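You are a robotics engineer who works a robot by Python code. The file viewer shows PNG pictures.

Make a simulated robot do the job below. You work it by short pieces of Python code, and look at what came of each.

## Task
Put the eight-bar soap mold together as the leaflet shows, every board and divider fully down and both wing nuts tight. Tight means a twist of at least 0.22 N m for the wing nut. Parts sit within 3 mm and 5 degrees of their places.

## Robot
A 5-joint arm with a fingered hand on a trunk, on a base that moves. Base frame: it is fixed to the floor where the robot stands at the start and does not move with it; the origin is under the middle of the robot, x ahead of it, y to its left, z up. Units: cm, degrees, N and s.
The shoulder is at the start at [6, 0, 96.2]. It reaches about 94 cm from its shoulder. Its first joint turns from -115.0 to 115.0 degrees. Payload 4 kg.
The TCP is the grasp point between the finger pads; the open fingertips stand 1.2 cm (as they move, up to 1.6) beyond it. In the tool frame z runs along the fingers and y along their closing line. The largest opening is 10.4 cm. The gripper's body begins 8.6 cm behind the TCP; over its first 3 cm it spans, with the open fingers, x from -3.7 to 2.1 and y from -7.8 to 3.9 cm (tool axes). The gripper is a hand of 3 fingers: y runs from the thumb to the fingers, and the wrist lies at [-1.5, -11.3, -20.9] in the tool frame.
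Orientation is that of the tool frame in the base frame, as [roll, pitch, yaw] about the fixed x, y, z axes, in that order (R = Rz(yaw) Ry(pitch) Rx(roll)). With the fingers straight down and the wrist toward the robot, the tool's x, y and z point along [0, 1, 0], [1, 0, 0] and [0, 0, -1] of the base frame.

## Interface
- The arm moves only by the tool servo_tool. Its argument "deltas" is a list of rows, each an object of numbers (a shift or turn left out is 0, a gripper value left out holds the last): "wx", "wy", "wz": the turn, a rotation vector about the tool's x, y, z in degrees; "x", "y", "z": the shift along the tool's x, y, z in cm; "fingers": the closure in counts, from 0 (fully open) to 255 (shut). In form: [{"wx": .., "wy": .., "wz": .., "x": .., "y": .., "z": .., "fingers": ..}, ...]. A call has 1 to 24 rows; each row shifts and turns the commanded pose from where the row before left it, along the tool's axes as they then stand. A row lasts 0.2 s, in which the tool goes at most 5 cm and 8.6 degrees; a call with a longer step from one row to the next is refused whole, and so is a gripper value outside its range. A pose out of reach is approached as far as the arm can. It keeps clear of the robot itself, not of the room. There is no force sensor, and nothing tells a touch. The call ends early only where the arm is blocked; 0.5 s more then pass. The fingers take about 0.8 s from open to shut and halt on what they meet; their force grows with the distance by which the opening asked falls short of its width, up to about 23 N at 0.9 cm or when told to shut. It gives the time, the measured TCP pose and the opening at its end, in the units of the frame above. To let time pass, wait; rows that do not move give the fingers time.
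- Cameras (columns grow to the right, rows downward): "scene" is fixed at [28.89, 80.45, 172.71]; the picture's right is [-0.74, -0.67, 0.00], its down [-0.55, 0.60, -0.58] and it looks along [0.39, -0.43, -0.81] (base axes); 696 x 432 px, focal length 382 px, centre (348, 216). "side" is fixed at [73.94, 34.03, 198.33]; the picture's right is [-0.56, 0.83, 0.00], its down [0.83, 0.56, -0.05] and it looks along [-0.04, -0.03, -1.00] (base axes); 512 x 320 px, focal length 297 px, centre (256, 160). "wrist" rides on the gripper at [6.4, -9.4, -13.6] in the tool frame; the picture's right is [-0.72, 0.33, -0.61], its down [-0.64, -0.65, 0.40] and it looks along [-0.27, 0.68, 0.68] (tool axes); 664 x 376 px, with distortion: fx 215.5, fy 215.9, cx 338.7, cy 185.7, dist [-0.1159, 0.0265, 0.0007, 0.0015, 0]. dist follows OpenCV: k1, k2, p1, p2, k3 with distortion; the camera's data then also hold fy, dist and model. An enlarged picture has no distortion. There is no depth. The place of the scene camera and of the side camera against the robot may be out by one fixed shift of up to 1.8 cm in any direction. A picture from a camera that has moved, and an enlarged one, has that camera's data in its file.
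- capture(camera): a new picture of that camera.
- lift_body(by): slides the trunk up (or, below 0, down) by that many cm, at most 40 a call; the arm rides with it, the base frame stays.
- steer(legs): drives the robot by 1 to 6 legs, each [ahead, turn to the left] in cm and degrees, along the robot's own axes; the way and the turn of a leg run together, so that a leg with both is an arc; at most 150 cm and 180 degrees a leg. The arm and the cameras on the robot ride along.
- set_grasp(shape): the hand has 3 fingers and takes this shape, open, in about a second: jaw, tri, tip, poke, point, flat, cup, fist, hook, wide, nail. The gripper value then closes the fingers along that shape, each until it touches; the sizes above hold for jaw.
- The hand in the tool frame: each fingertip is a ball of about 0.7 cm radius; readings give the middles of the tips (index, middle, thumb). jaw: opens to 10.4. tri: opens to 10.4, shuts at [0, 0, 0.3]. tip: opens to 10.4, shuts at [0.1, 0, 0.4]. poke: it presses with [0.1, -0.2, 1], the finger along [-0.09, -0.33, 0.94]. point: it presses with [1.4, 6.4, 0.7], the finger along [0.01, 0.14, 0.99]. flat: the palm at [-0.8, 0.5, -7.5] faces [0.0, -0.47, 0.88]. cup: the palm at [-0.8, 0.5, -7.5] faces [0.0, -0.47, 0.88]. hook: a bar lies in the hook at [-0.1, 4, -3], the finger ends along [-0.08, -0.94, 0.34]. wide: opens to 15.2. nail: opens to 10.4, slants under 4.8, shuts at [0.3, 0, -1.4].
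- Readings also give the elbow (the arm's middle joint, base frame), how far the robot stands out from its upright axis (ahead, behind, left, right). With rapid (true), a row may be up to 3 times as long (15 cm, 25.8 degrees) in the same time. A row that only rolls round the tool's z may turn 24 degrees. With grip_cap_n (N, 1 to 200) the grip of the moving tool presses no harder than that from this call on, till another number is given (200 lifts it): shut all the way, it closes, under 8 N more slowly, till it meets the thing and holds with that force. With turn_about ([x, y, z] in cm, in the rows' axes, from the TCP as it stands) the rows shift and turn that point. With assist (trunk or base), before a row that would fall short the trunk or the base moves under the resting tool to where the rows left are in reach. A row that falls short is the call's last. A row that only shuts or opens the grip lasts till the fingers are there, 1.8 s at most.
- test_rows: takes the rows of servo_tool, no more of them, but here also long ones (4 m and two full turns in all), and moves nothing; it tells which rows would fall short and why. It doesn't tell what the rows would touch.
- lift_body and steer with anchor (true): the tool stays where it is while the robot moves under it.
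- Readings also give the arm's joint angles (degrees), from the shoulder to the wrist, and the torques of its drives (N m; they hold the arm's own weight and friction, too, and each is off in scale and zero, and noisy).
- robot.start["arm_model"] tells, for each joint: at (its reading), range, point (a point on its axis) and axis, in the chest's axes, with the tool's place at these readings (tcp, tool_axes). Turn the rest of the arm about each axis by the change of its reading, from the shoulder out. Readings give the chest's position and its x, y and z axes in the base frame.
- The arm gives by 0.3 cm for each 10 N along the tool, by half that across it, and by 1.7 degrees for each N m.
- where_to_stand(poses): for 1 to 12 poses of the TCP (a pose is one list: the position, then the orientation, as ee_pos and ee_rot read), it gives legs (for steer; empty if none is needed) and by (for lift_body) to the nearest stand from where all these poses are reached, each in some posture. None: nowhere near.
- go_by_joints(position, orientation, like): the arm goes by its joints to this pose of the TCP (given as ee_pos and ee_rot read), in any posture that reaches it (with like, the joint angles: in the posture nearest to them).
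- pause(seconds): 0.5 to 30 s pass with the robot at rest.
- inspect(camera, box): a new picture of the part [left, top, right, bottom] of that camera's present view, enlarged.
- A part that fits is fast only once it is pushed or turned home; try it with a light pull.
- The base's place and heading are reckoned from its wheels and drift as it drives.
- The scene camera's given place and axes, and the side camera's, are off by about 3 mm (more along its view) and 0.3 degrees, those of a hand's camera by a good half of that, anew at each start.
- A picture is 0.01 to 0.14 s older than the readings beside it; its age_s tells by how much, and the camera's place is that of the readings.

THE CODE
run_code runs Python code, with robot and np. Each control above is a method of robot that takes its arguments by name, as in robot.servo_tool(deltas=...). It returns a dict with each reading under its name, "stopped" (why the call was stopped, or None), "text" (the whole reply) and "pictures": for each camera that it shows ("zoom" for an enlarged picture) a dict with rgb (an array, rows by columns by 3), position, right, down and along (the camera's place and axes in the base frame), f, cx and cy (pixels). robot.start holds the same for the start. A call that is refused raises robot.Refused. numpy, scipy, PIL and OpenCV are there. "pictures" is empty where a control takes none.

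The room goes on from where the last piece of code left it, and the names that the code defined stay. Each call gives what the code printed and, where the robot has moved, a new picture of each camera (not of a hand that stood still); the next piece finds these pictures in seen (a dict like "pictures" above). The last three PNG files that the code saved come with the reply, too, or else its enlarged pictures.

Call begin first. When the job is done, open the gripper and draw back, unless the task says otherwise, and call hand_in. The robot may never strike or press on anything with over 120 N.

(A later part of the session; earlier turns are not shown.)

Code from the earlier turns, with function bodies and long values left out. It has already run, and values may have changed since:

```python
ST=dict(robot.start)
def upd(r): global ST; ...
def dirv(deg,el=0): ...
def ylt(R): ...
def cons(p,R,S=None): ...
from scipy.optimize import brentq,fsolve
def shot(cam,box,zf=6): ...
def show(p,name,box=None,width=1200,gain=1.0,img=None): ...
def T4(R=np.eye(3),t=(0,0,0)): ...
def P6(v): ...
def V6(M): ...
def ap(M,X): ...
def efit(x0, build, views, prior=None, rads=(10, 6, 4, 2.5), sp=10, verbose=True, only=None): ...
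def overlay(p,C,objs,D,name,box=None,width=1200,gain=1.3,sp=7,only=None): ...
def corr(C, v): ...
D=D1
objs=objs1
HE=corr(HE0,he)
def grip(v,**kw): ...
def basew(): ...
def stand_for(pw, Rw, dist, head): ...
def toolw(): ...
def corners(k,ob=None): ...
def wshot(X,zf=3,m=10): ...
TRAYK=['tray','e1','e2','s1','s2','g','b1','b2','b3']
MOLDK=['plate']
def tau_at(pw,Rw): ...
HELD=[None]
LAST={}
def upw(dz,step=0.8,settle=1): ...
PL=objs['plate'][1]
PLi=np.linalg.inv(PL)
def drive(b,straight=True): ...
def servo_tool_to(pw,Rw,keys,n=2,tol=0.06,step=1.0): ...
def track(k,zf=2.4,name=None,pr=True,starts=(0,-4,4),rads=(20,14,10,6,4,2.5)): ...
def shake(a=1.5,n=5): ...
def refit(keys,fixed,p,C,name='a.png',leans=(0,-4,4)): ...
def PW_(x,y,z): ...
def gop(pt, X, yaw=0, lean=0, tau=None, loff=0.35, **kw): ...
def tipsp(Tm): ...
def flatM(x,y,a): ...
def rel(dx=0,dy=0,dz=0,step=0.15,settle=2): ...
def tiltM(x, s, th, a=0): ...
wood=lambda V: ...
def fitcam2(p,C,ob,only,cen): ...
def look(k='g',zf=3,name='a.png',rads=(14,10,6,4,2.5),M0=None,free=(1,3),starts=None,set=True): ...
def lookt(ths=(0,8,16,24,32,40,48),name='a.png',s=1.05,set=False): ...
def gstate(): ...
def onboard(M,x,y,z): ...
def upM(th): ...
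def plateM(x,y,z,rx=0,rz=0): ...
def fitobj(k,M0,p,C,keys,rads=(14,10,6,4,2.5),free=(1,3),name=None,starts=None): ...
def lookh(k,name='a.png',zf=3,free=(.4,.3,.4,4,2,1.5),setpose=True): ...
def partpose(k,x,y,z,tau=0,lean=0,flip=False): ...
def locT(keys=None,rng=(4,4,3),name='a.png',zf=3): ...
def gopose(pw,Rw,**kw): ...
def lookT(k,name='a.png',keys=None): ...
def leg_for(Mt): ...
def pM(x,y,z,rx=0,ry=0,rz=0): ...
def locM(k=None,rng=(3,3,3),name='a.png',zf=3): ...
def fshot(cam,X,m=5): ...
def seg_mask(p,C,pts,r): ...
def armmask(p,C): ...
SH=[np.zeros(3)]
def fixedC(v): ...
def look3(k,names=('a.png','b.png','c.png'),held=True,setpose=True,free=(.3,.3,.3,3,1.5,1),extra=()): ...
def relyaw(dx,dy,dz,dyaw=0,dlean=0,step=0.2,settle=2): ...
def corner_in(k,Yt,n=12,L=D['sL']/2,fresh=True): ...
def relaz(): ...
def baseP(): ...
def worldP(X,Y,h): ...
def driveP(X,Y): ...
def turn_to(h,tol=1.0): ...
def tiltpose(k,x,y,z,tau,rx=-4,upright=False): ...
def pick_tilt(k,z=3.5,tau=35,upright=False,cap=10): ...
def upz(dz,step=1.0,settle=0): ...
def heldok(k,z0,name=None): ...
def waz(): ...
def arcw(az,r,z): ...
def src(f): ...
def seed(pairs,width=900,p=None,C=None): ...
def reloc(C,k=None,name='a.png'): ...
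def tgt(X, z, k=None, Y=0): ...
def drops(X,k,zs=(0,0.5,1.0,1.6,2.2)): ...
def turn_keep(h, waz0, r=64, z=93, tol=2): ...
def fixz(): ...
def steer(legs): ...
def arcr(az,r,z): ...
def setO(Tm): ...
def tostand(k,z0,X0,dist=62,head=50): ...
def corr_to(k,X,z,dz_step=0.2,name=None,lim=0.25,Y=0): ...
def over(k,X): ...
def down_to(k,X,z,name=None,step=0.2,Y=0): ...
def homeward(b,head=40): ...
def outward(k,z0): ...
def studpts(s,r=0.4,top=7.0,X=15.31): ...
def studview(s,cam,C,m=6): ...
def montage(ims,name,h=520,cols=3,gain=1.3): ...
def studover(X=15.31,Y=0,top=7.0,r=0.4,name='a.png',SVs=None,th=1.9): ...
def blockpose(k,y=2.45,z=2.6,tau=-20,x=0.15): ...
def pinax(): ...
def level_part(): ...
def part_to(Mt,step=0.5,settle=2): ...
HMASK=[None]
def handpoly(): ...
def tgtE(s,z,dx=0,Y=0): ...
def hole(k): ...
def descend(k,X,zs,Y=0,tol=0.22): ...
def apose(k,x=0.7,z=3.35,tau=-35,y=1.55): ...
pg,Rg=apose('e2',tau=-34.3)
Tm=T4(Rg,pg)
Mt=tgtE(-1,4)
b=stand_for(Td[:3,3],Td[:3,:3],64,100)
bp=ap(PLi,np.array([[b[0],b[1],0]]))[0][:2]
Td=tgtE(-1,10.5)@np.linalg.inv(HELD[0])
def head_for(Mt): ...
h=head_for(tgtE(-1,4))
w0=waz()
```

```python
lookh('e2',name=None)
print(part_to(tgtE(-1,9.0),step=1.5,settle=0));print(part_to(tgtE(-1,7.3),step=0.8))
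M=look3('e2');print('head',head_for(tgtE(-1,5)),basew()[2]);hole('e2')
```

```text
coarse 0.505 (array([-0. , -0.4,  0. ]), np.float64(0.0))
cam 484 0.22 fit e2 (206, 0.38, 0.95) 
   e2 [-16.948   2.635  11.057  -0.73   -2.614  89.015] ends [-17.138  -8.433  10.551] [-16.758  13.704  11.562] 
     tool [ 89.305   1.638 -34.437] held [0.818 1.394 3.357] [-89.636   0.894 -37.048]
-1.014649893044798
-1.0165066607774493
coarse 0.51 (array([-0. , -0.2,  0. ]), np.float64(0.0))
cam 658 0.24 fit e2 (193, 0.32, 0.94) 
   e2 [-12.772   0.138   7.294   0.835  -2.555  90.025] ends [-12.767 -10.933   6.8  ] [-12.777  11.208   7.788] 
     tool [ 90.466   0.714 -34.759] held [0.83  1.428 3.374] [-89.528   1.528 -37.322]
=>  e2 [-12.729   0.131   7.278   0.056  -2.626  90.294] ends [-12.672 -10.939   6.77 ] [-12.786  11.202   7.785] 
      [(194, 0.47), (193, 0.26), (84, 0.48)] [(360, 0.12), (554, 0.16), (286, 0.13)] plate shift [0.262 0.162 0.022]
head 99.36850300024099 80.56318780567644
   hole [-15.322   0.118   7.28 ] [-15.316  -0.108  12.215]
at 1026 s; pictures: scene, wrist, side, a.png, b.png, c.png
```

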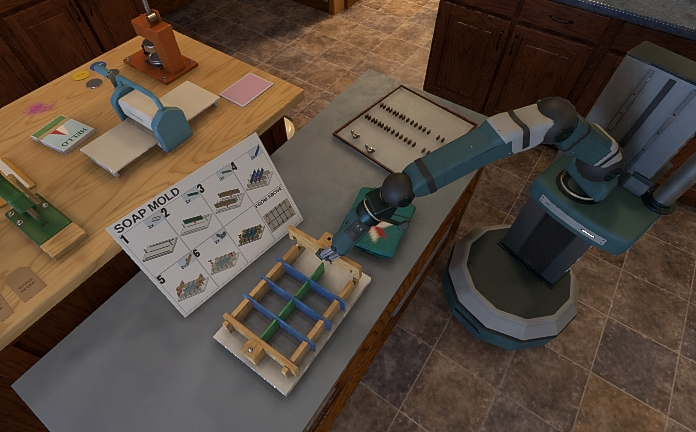

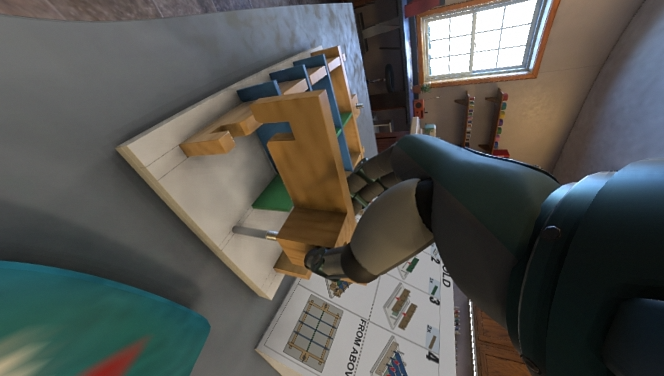

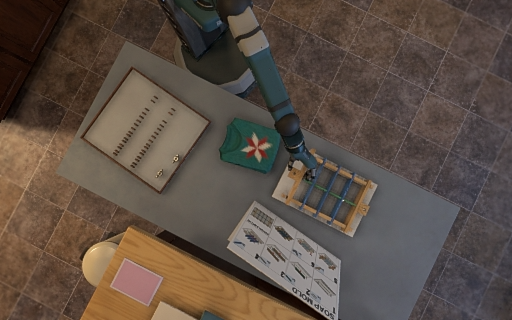

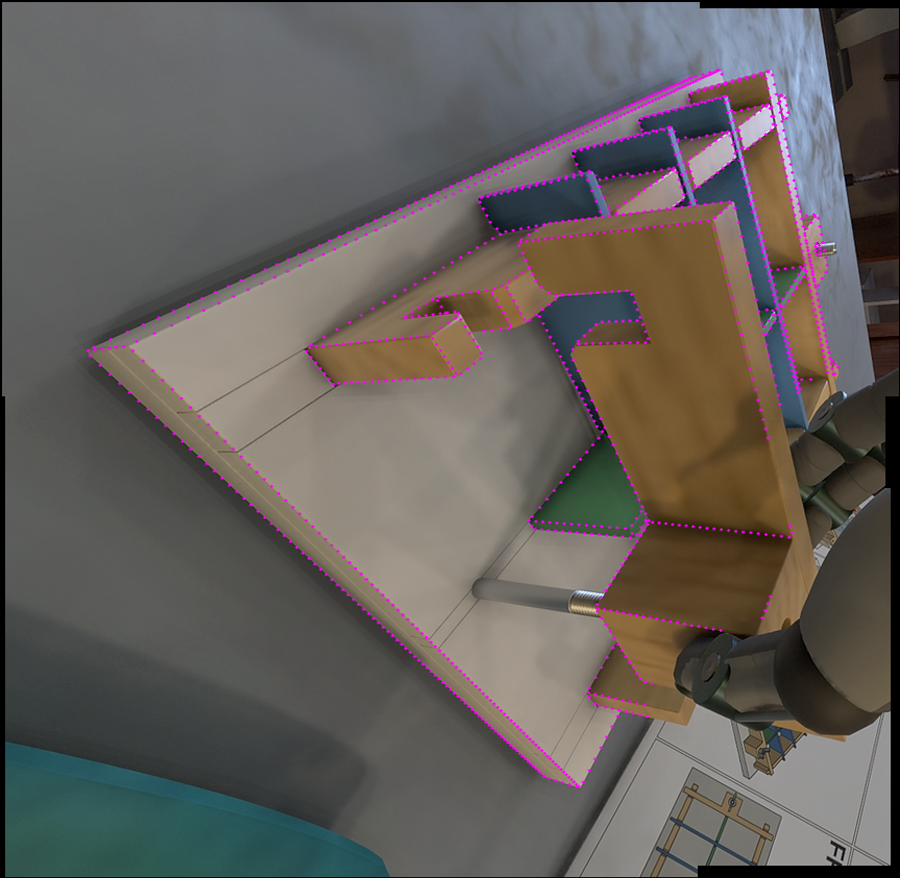

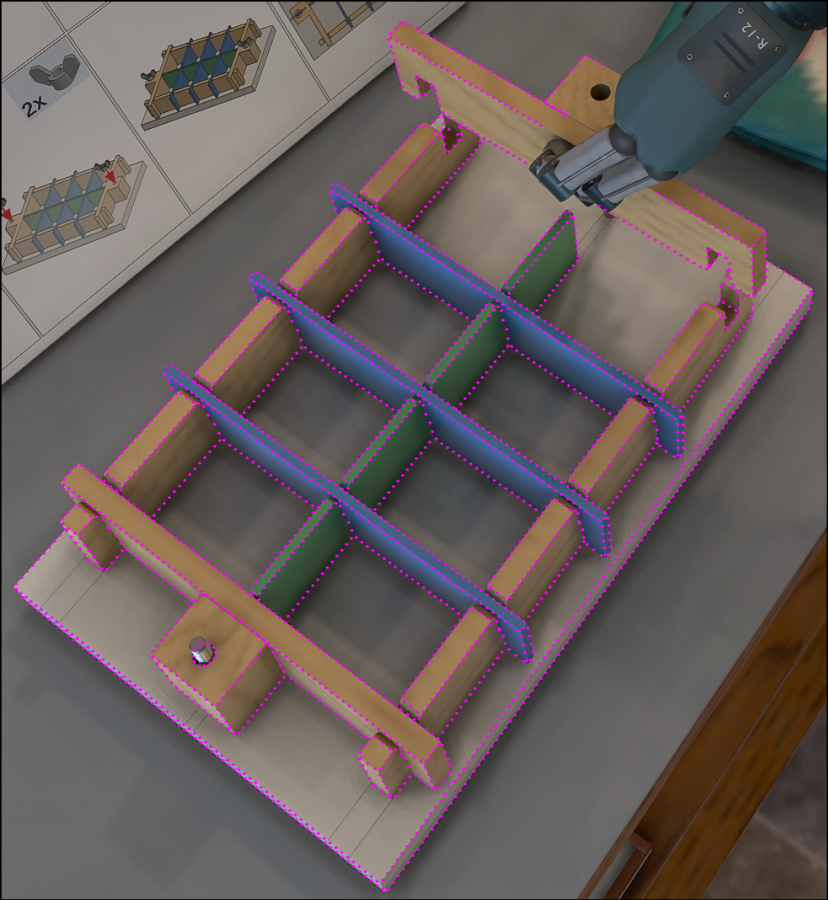

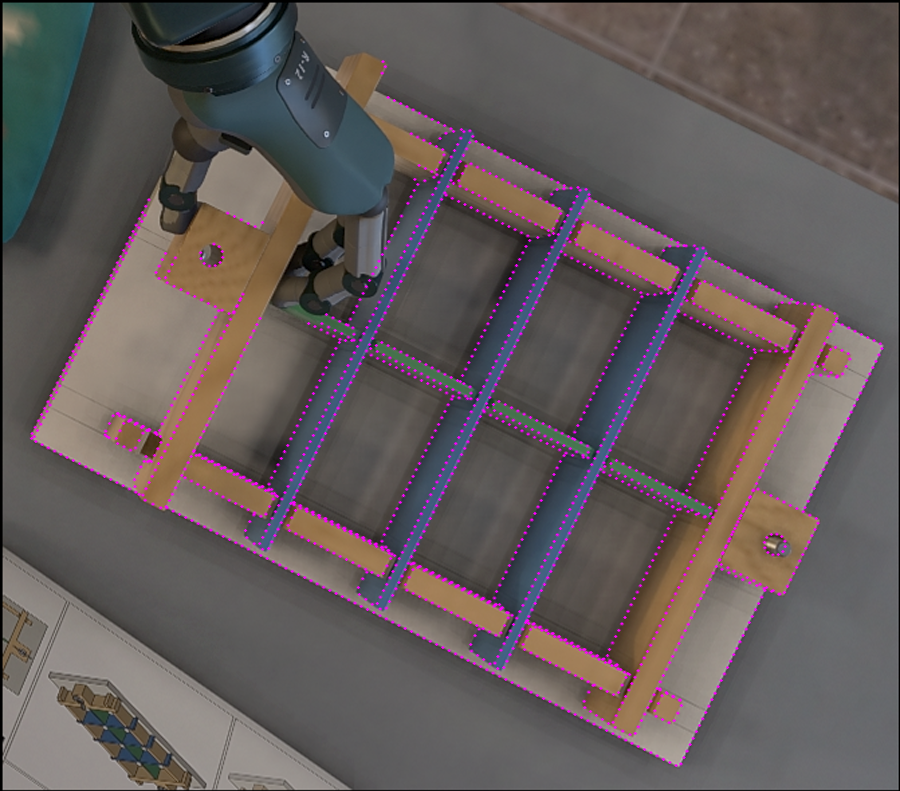

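```python
rel(0,0,4,step=1.5,settle=0);w0=waz()
for i in range(2):
    e=(103.5-basew()[2])/(2-i);steer([[0,e]]);arcw(w0[0],w0[1]-1.2*(i+1),93)
track('e2');locM('e2',rng=(3,3,3),name=None);lookh('e2',name=None)
print(part_to(tgtE(-1,9.0),step=1.5,settle=0));print(part_to(tgtE(-1,7.3),step=0.8))
M=lookh('e2');print('leg',leg_for(tgtE(-1,5)),baseP());hole('e2')
```

```text
t 1033.8 tip point in part [0.879 1.376 3.347] ylt [-90.269   0.762 -38.076] {(0, 'e2'): (215, 0.32)} [[0.6, 2.54, 0.33], [-1.12, 2.61, 0.42], [0.04, -2.9, 0.2]]
coarse 0.493 (array([ 0.3, -0. ,  0. ]), np.float64(0.0))
coarse 0.52 (array([-0.2, -0. ,  0. ]), np.float64(0.5))
cam 415 0.2 tool [62.227 44.561 92.398] [ 97.477   0.73  -34.29 ] was [62.396 44.837 92.28 ] [ 97.786  -0.268 -35.136] base [ 25.299 -24.097 103.167]
coarse 0.537 (array([ 0.2, -0.2,  0. ]), np.float64(0.0))
cam 435 0.2 fit e2 (205, 0.33, 0.95) 
   e2 [-14.697   4.23   10.008   0.215  -3.832  90.516] ends [-14.597  -6.827   9.268] [-14.796  15.287  10.749] 
     tool [ 90.209   0.732 -34.285] held [0.885 1.4   3.364] [-90.257   0.966 -38.116]
-0.6174866457928049
-0.6203369321594141
coarse 0.453 (array([ 0.2, -0.8,  0. ]), np.float64(-0.5))
cam 677 0.21 fit e2 (195, 0.38, 0.93) 
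   e2 [-12.735   0.135   7.517   0.133  -2.279  90.232] ends [-12.69  -10.939   7.077] [-12.78   11.208   7.958] 
     tool [ 89.898   0.826 -35.967] held [0.889 1.397 3.361] [-90.301   0.972 -38.246]
leg 1.3625889881208266 [-79.678  50.228 103.337]
   hole [-15.328   0.124   7.523] [-15.316  -0.073  12.459]
at 1036 s; pictures: scene, wrist, side, a.png
```

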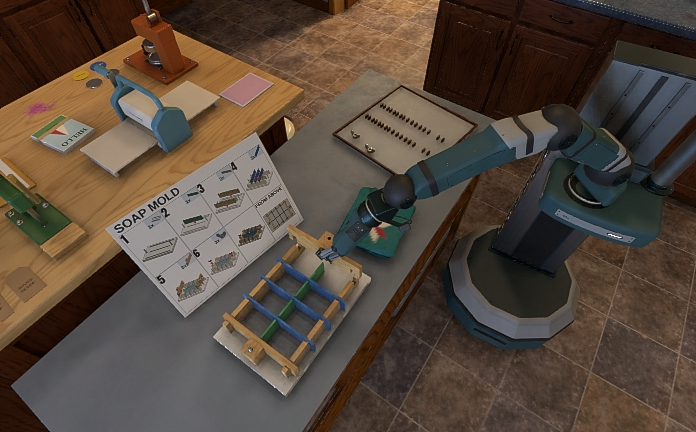

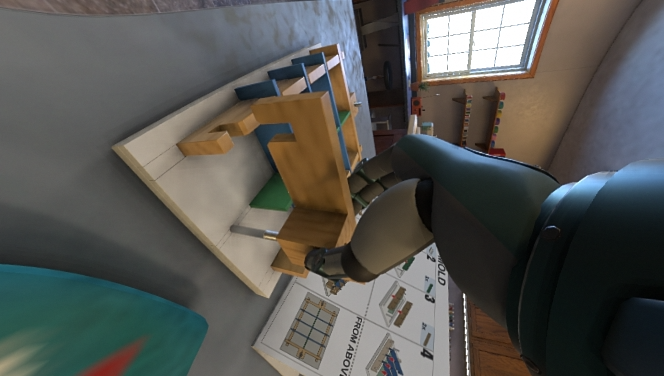

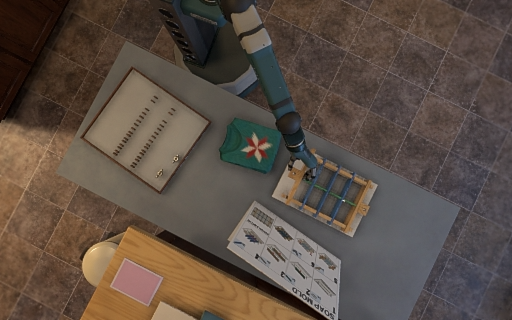

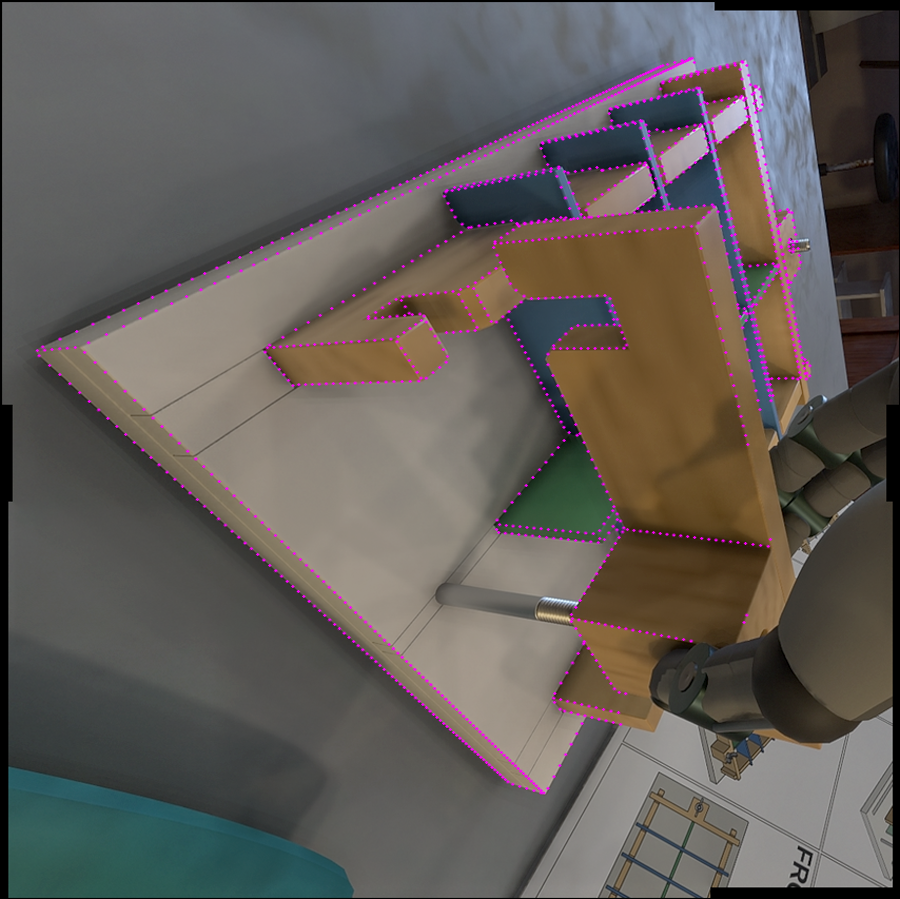

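```python
rel(-1.5,0,1.5,step=1.0,settle=0);steer([[3.3,0]]);lookh('e2',name=None)
print(part_to(tgtE(-1,7.2),step=0.6));lookh('e2',name=None)
print(part_to(tgtE(-1,6.85,dx=-0.02),step=0.2));M=lookh('e2');hole('e2')
```

```text
coarse 0.579 (array([-0., -0.,  0.]), np.float64(0.0))
cam 728 0.25 fit e2 (194, 0.4, 0.92) 
   e2 [-10.887   0.454   9.041  -0.22   -1.272  89.547] ends [-10.975 -10.624   8.795] [-10.8    11.533   9.287] 
     tool [ 89.795   0.634 -36.714] held [0.841 1.398 3.379] [-89.738   0.409 -37.986]
2.4125805776300253
coarse 0.527 (array([ 0.2, -0.2,  0. ]), np.float64(0.0))
cam 687 0.21 fit e2 (196, 0.38, 0.94) 
   e2 [-12.708   0.128   7.105   0.      0.476  89.871] ends [-12.733 -10.954   7.197] [-12.684  11.209   7.013] 
     tool [ 90.179   0.43  -38.557] held [0.842 1.4   3.383] [-89.696   0.433 -38.081]
2.576533356005741
coarse 0.488 (array([-0. , -0.8,  0. ]), np.float64(-0.5))
cam 668 0.21 fit e2 (195, 0.43, 0.92) 
   e2 [-12.683   0.055   6.977  -0.098   0.922  90.093] ends [-12.665 -11.025   7.155] [-12.701  11.136   6.798] 
     tool [ 90.486   0.271 -38.923] held [0.837 1.379 3.376] [-89.612   0.18  -38.   ]
   hole [-15.276   0.051   6.972] [-15.285   0.13   11.912]
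at 1041 s; pictures: scene, wrist, side, a.png
```

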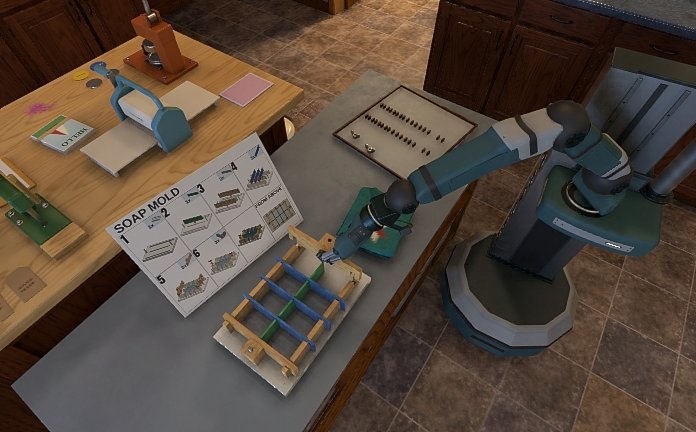

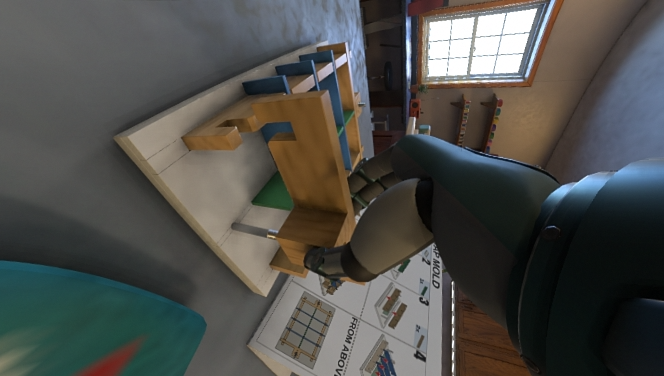

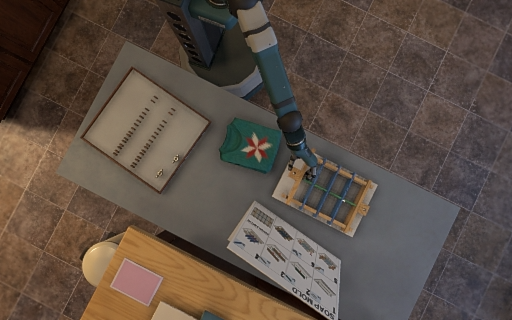

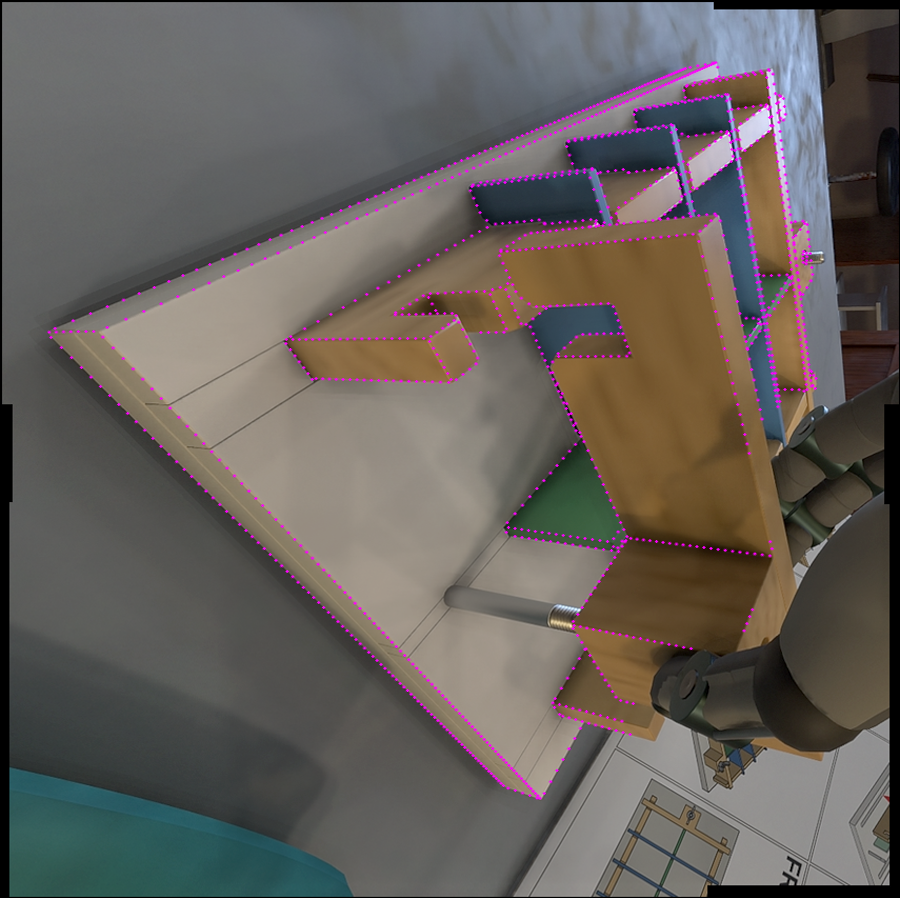

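```python
descend('e2',-12.73,[6.0,5.3,4.5,3.2],Y=-0.01)
```

```text
coarse 0.552 (array([ 0.2, -0. ,  0. ]), np.float64(0.5))
cam 681 0.22 fit e2 (194, 0.35, 0.94) 
   e2 [-12.705   0.057   5.854   0.583   0.76   90.19 ] ends [-12.668 -11.023   6.001] [-12.742  11.138   5.707] 
     tool [ 90.465   0.26  -38.864] held [0.854 1.415 3.386] [-89.729   0.846 -38.107]
   hole [-15.298   0.049   5.88 ] [-15.248   0.115  10.82 ]
coarse 0.483 (array([ 0.2, -0.6,  0. ]), np.float64(-0.5))
cam 701 0.22 fit e2 (195, 0.43, 0.93) 
   e2 [-12.787   0.065   5.398   0.552   1.121  90.54 ] ends [-12.683 -11.015   5.615] [-12.892  11.144   5.182] 
     tool [ 90.503   0.516 -39.226] held [0.862 1.417 3.375] [-90.047   1.067 -38.105]
   hole [-15.38    0.041   5.423] [-15.334   0.138  10.362]
coarse 0.363 (array([ 0.2, -0.2,  0. ]), np.float64(0.0))
cam 693 0.23 fit e2 (189, 0.45, 0.91) 
   e2 [-12.653  -0.038   5.039  -1.026   2.976  90.578] ends [-12.542 -11.105   5.615] [-12.765  11.028   4.464] 
     tool [ 90.487   0.863 -39.438] held [0.899 1.394 3.243] [-90.136  -0.168 -36.464]
   hole [-15.246  -0.067   4.993] [-15.337   0.189   9.926]
STOP
at 1045 s; pictures: scene, wrist, side, a.png
```

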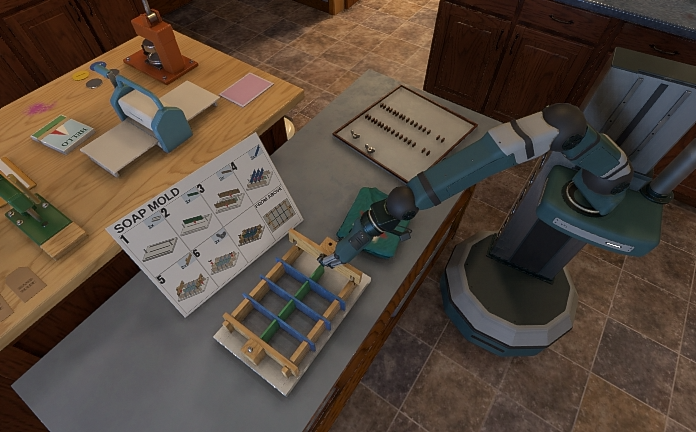

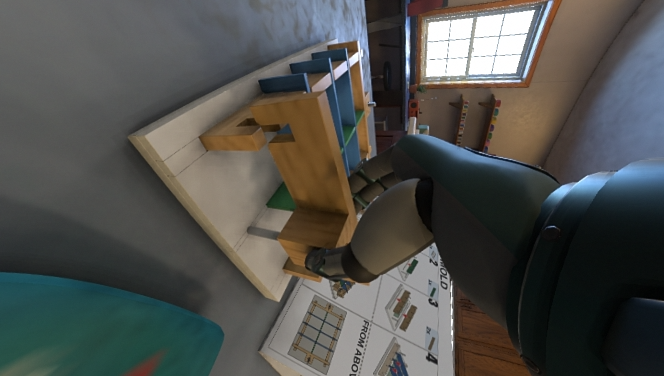

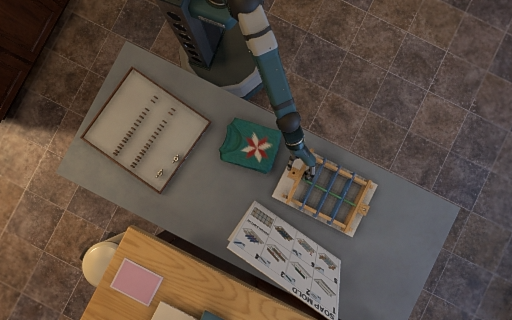

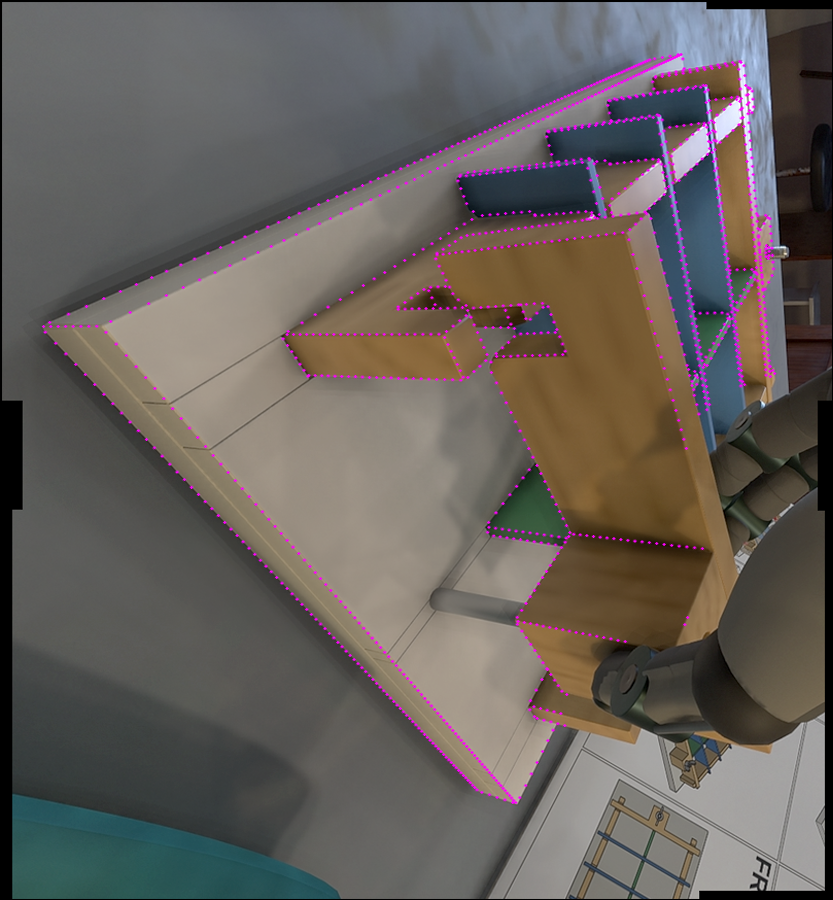

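```python
rel(0,0,0.8,step=0.2,settle=1);lookh('e2',name=None)
relyaw(-0.1,0,0.0,dyaw=-0.5,step=0.1);M=lookh('e2');hole('e2')
```

```text
coarse 0.574 (array([-0. ,  0.2,  0. ]), np.float64(0.5))
cam 688 0.22 fit e2 (193, 0.52, 0.94) 
   e2 [-12.675   0.011   5.299  -1.037   0.987  90.408] ends [-12.597 -11.069   5.49 ] [-12.754  11.092   5.108] 
     tool [ 90.479   0.461 -39.252] held [0.866 1.382 3.312] [-89.936  -0.574 -38.264]
coarse 0.482 (array([-0. , -0.6,  0. ]), np.float64(0.0))
cam 710 0.21 fit e2 (195, 0.39, 0.92) 
   e2 [-12.853   0.047   5.27    0.134   0.139  89.501] ends [-12.949 -11.034   5.297] [-12.756  11.129   5.243] 
     tool [ 89.912   0.509 -38.538] held [0.877 1.427 3.337] [-89.59    0.644 -38.4  ]
   hole [-15.446   0.07    5.276] [-15.434   0.082  10.216]
at 1047 s; pictures: scene, wrist, side, a.png
```

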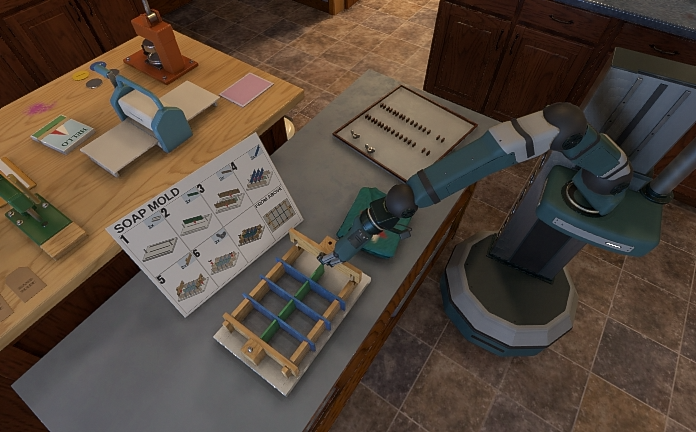

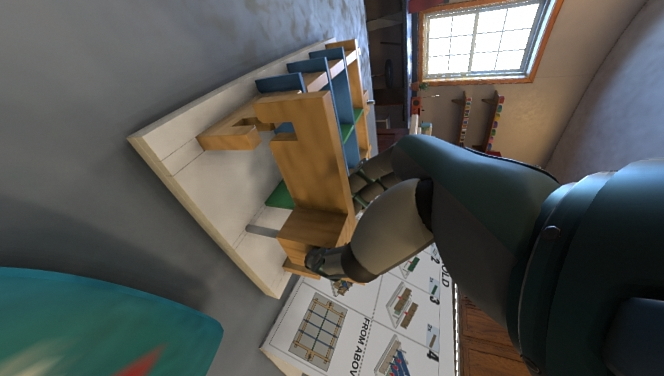

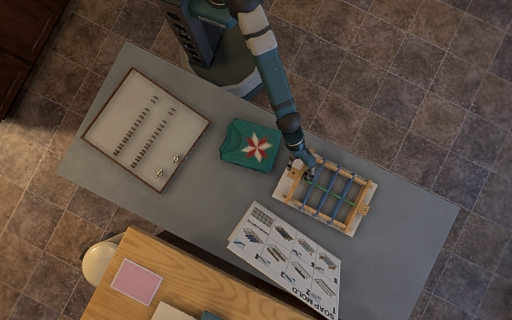

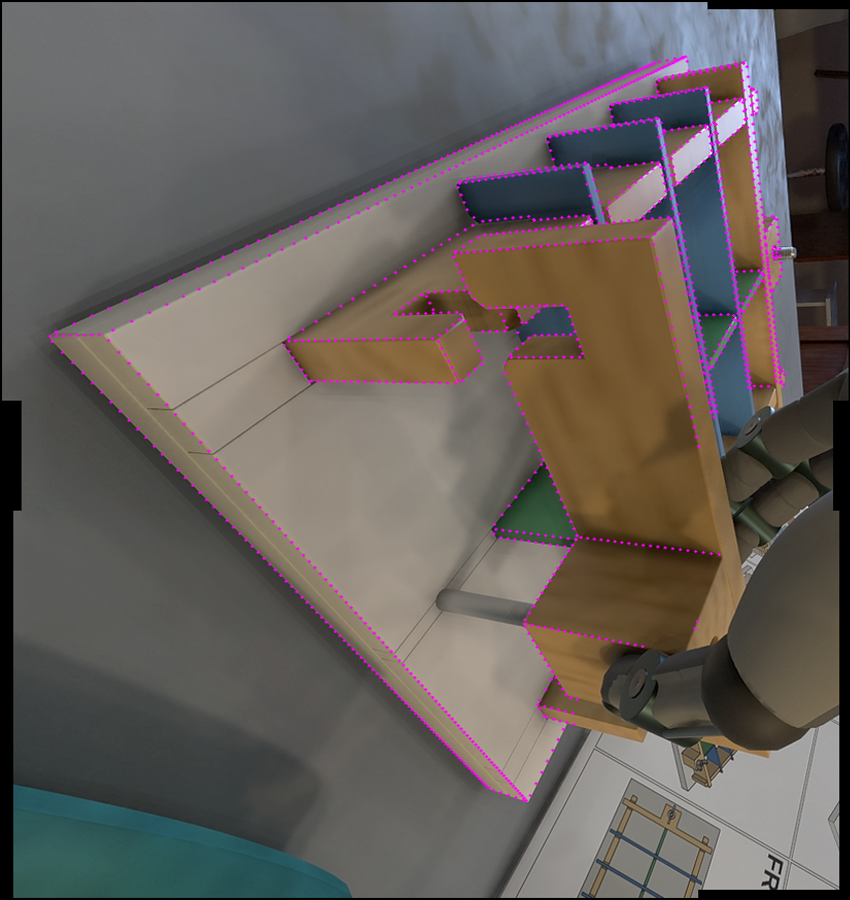

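```python
ok=descend('e2',-12.81,[4.6],Y=0.02)
if ok:
    relyaw(0.04,0,-0.4,dyaw=0.3,step=0.15);lookh('e2',name=None)
    ok=descend('e2',-12.71,[3.3,2.65],Y=0.0)
print(np.round(tipsp(LAST['Tm']),2))
```

```text
coarse 0.437 (array([ 0.2, -0.6,  0. ]), np.float64(-0.5))
cam 700 0.23 fit e2 (195, 0.4, 0.94) 
   e2 [-12.818   0.066   4.695   0.087   0.113  89.716] ends [-12.873 -11.016   4.717] [-12.763  11.147   4.674] 
     tool [ 89.936   0.542 -38.576] held [0.876 1.432 3.334] [-89.781   0.63  -38.464]
   hole [-15.411   0.078   4.699] [-15.404   0.088   9.639]
coarse 0.512 (array([ 0.2, -0.2,  0. ]), np.float64(-0.5))
cam 694 0.25 fit e2 (191, 0.39, 0.93) 
   e2 [-12.705   0.024   4.283   0.249   0.711  90.169] ends [-12.672 -11.057   4.42 ] [-12.738  11.105   4.145] 
     tool [ 90.474   0.382 -39.202] held [0.875 1.425 3.331] [-89.699   0.635 -38.492]
coarse 0.535 (array([-0., -0.,  0.]), np.float64(0.5))
cam 668 0.27 fit e2 (184, 0.37, 0.94) 
   e2 [-12.691   0.017   3.271  -1.757   0.712  88.838] ends [-12.916 -11.061   3.409] [-12.466  11.096   3.134] 
     tool [ 90.443   0.362 -39.242] held [0.805 1.376 3.351] [-88.399  -1.374 -38.482]
   hole [-15.282   0.069   3.192] [-15.433   0.133   8.129]
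coarse 0.55 (array([ 0.2, -0. ,  0. ]), np.float64(0.0))
cam 677 0.24 fit e2 (170, 0.34, 0.98) 
   e2 [-12.707   0.091   2.61   -1.16    1.063  89.573] ends [-12.79  -10.988   2.815] [-12.625  11.171   2.404] 
     tool [ 90.483   0.393 -39.196] held [0.837 1.38  3.321] [-89.098  -0.75  -38.115]
   hole [-15.3     0.11    2.557] [-15.399   0.202   7.495]
[[-11.53   1.38   5.49]
 [-11.53   0.11   6.56]
 [-17.09   1.1    5.86]]
at 1053 s; pictures: scene, wrist, side, a.png
```

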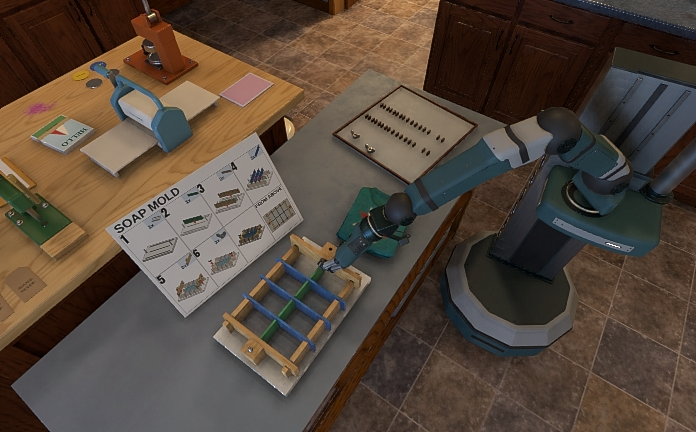

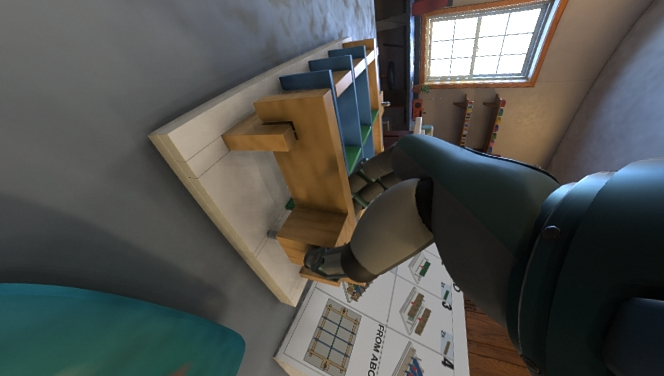

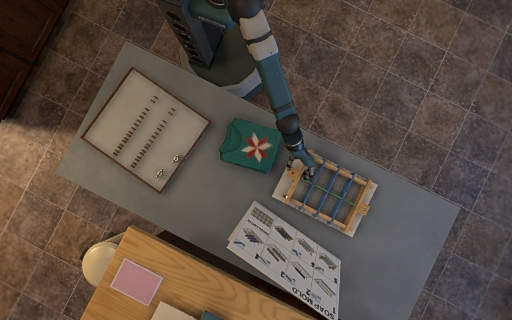

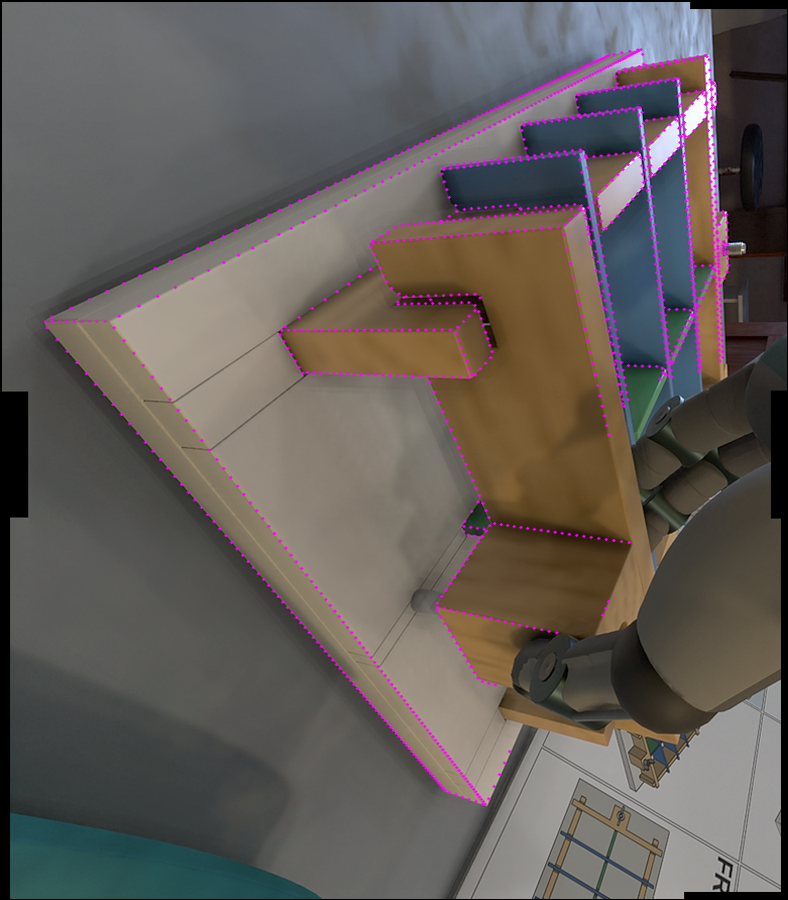

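```python
rel(0.05,-0.05,-0.35,step=0.12);lookh('e2',name=None)
v=down_to('e2',-12.69,1.9,Y=0.02,name='a.png',step=0.12);print(np.round(tipsp(LAST['Tm']),2))
```

```text
coarse 0.453 (array([-0. , -0.8,  0. ]), np.float64(-0.5))
cam 679 0.27 fit e2 (171, 0.31, 0.98) 
   e2 [-12.694   0.004   2.381  -1.048   1.197  89.523] ends [-12.786 -11.075   2.612] [-12.602  11.084   2.149] 
     tool [ 90.463   0.36  -39.218] held [0.834 1.372 3.314] [-89.068  -0.668 -38.004]
coarse 0.491 (array([-0., -0.,  0.]), np.float64(0.0))
cam 678 0.29 fit e2 (171, 0.33, 0.98) 
   e2 [-12.686  -0.011   1.897  -0.882   1.281  89.737] ends [-12.737 -11.09    2.145] [-12.635  11.068   1.649] 
     tool [ 90.444   0.379 -39.233] held [0.847 1.371 3.309] [-89.301  -0.487 -37.942]
[[-11.48   1.3    4.77]
 [-11.49   0.02   5.84]
 [-16.99   0.97   5.15]]
at 1055 s; pictures: scene, wrist, side, a.png
```

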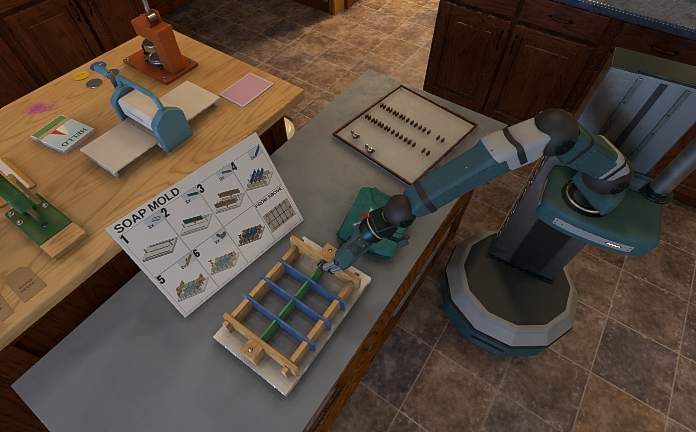

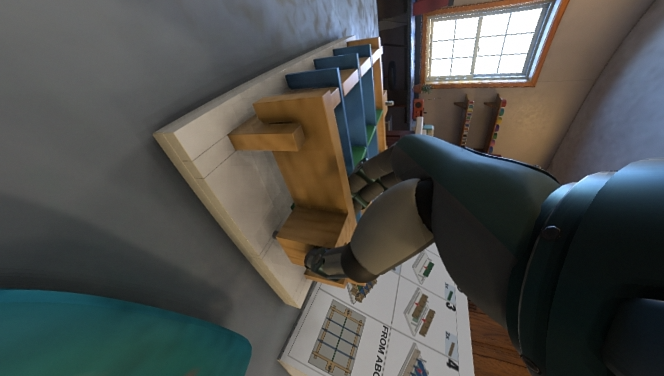

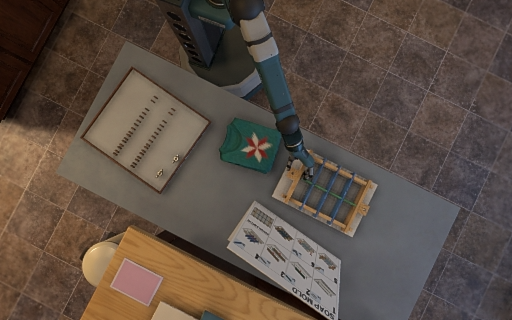

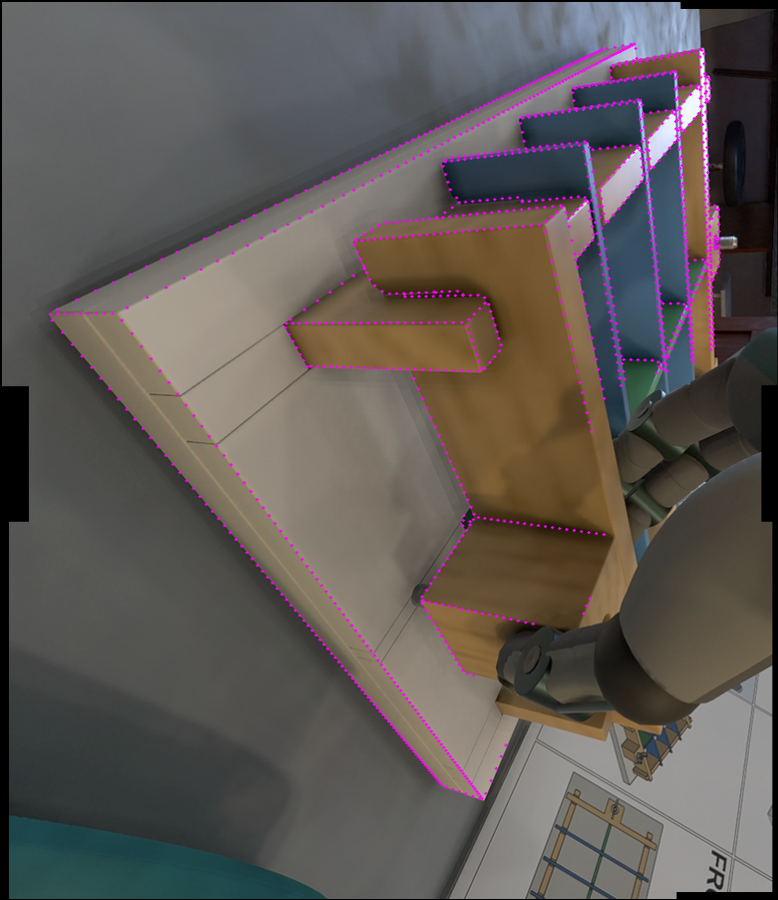

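```python
rel(0,0,-0.1,step=0.1,settle=1)
grip(112);rel(0,0.1,1.0,step=0.25)
M=look('e2',starts=[tgtE(-1,z) for z in (0.05,0.6,1.2,1.8)],free=(.4,2))
```

```text
112 w 6.09 [[0.59, 3.67, 0.37], [-1.06, 3.97, 0.34], [0.04, -3.86, 0.23]]
coarse 0.533 (array([-0., -0.,  0.]), np.float64(0.5))
cam 675 0.27 fit e2 (254, 0.34, 0.96) e2 [-12.756   0.038   0.108  -0.371   0.083  90.003] tool [ 90.515   0.452 -39.22 ] tips [[-10.37, 1.51, 5.61], [-10.45, 0.27, 6.64], [-17.68, 1.1, 6.03]]
at 1058 s; pictures: scene, wrist, side, a.png
```

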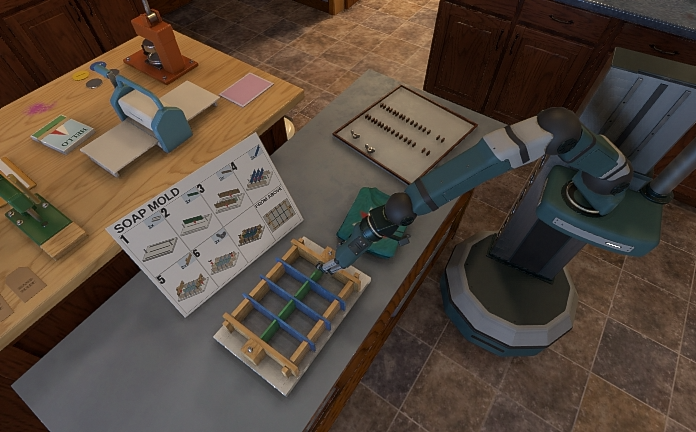

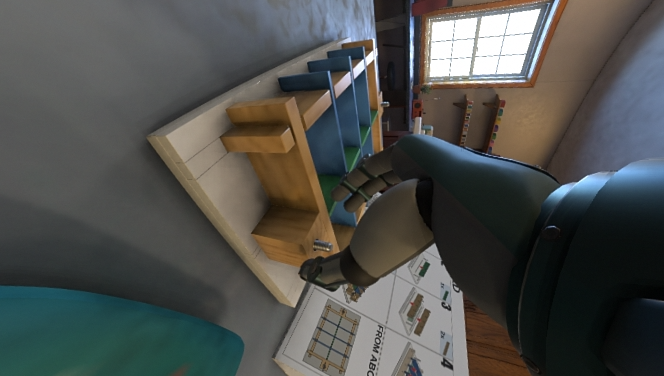

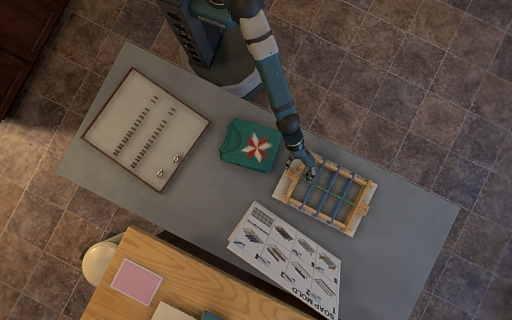

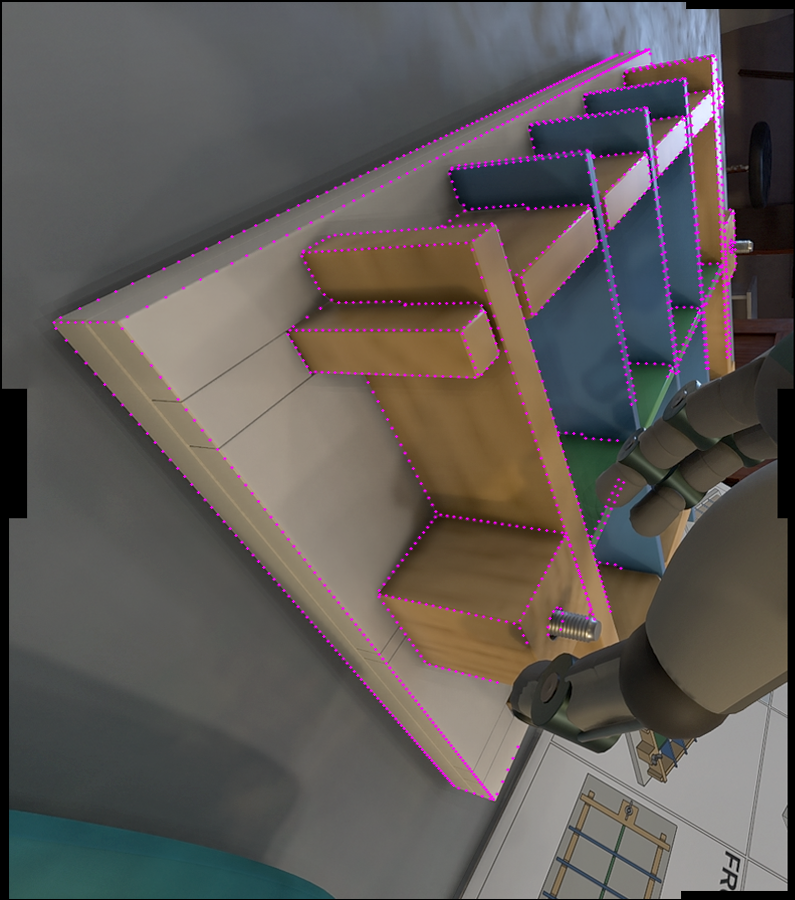

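```python
pst=shot('wrist',[295,225,345,262],6);show(pst,'c.png',width=1000,gain=1.4);STUDV=(pst,LAST['C'].copy())
MOLDK.append('e2')
rel(0,0.5,3,step=1,settle=0);rel(-3,6,6,step=2,settle=2);HMASK[0]=None
def verify(names=('a.png','b.png',None)):
    keys=MOLDK;ob={q:objs[q] for q in keys};X=np.concatenate([corners(q) for q in keys])
    p=wshot(X);C=fitcam2(p,toolw()@HE,ob,keys,PL[:3,3]);ps=fshot('scene',X,3);pd=fshot('side',X,3);A,B=fixedC(SH[0]);setO(C@np.linalg.inv(HE));armmask(ps,A);armmask(pd,B)
    ex=keys[1:]
    def bd(x):
        o=dict(ob)
        for i,q in enumerate(ex): o[q]=(ob[q][0],ob[q][1]@P6(x[12+6*i:18+6*i]))
        c=PL[:3,3];Rz=T4(t=c)@P6(np.array([0,0,0,0,0,x[9]]))@T4(t=-c);a,b=fixedC(SH[0]+x[6:9])
        return [corr(C,x[:6]),Rz@a,Rz@b],o,D
    x,inf=efit(np.zeros(12+6*len(ex)),bd,[p,ps,pd],lambda x:x/np.r_[[.3]*3,[.5]*3,[.3]*3,.5,1,1,[.1,.1,.2,1.5,.5,.3]*len(ex)],rads=(6,4,3,2.5),sp=8,verbose=False)
    Cs,o2,_=bd(x);SH[0]=SH[0]+x[6:9];print('\nplate shift',SH[0],'turn',x[9]);LAST.update(p=p,C=Cs[0],Tm=Cs[0]@np.linalg.inv(HE),Cs=Cs,ps=ps,pd=pd);setO(LAST['Tm'])
    for q in ex:
        M=o2[q][1];H=D[{'green':'gH','side':'sH','blue':'bH','end':'eH'}[o2[q][0]]];L=D[{'green':'gL','side':'sL','blue':'bL','end':'eL'}[o2[q][0]]]/2
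        print(q,np.round(V6(PLi@M),2),'top at the ends',np.round([onboard(M,-L,0,H)[2],onboard(M,L,0,H)[2]],2))
    for v,c,n in zip([p,ps,pd],Cs,names):
        if n: overlay(v,c,o2,D,n,width=900)
    return o2
o2=verify()
```

```text
coarse 0.538 (array([-0. , -0.2,  0. ]), np.float64(0.0))
cam 784 0.22 
plate shift [0.268 0.164 0.019] turn 0.00918255393908901
g [ 0.03 -0.01 -0.93 -0.11  0.02  0.07] top at the ends [5.   4.98]
s2 [ 0.02 -9.15 -0.95 -0.34  0.08  0.03] top at the ends [5.   4.96]
s1 [ 0.02  9.11 -0.93 -0.21  0.01  0.05] top at the ends [5.   4.99]
b1 [ -6.15   0.02   0.07  -0.12  -0.03 -89.98] top at the ends [5.   5.01]
b3 [  0.03   0.02   0.07  -0.12  -0.02 -89.98] top at the ends [5.   5.01]
b2 [  6.21   0.02   0.07  -0.1    0.02 -89.98] top at the ends [5.01 5.  ]
e1 [ 12.74   0.06   0.07  -0.04   0.01 -90.03] top at the ends [5.02 5.01]
e2 [-12.73  -0.01   0.06   0.02   0.03  90.02] top at the ends [5.01 5.  ]
at 1061 s; pictures: scene, wrist, side, c.png, a.png, b.png
```

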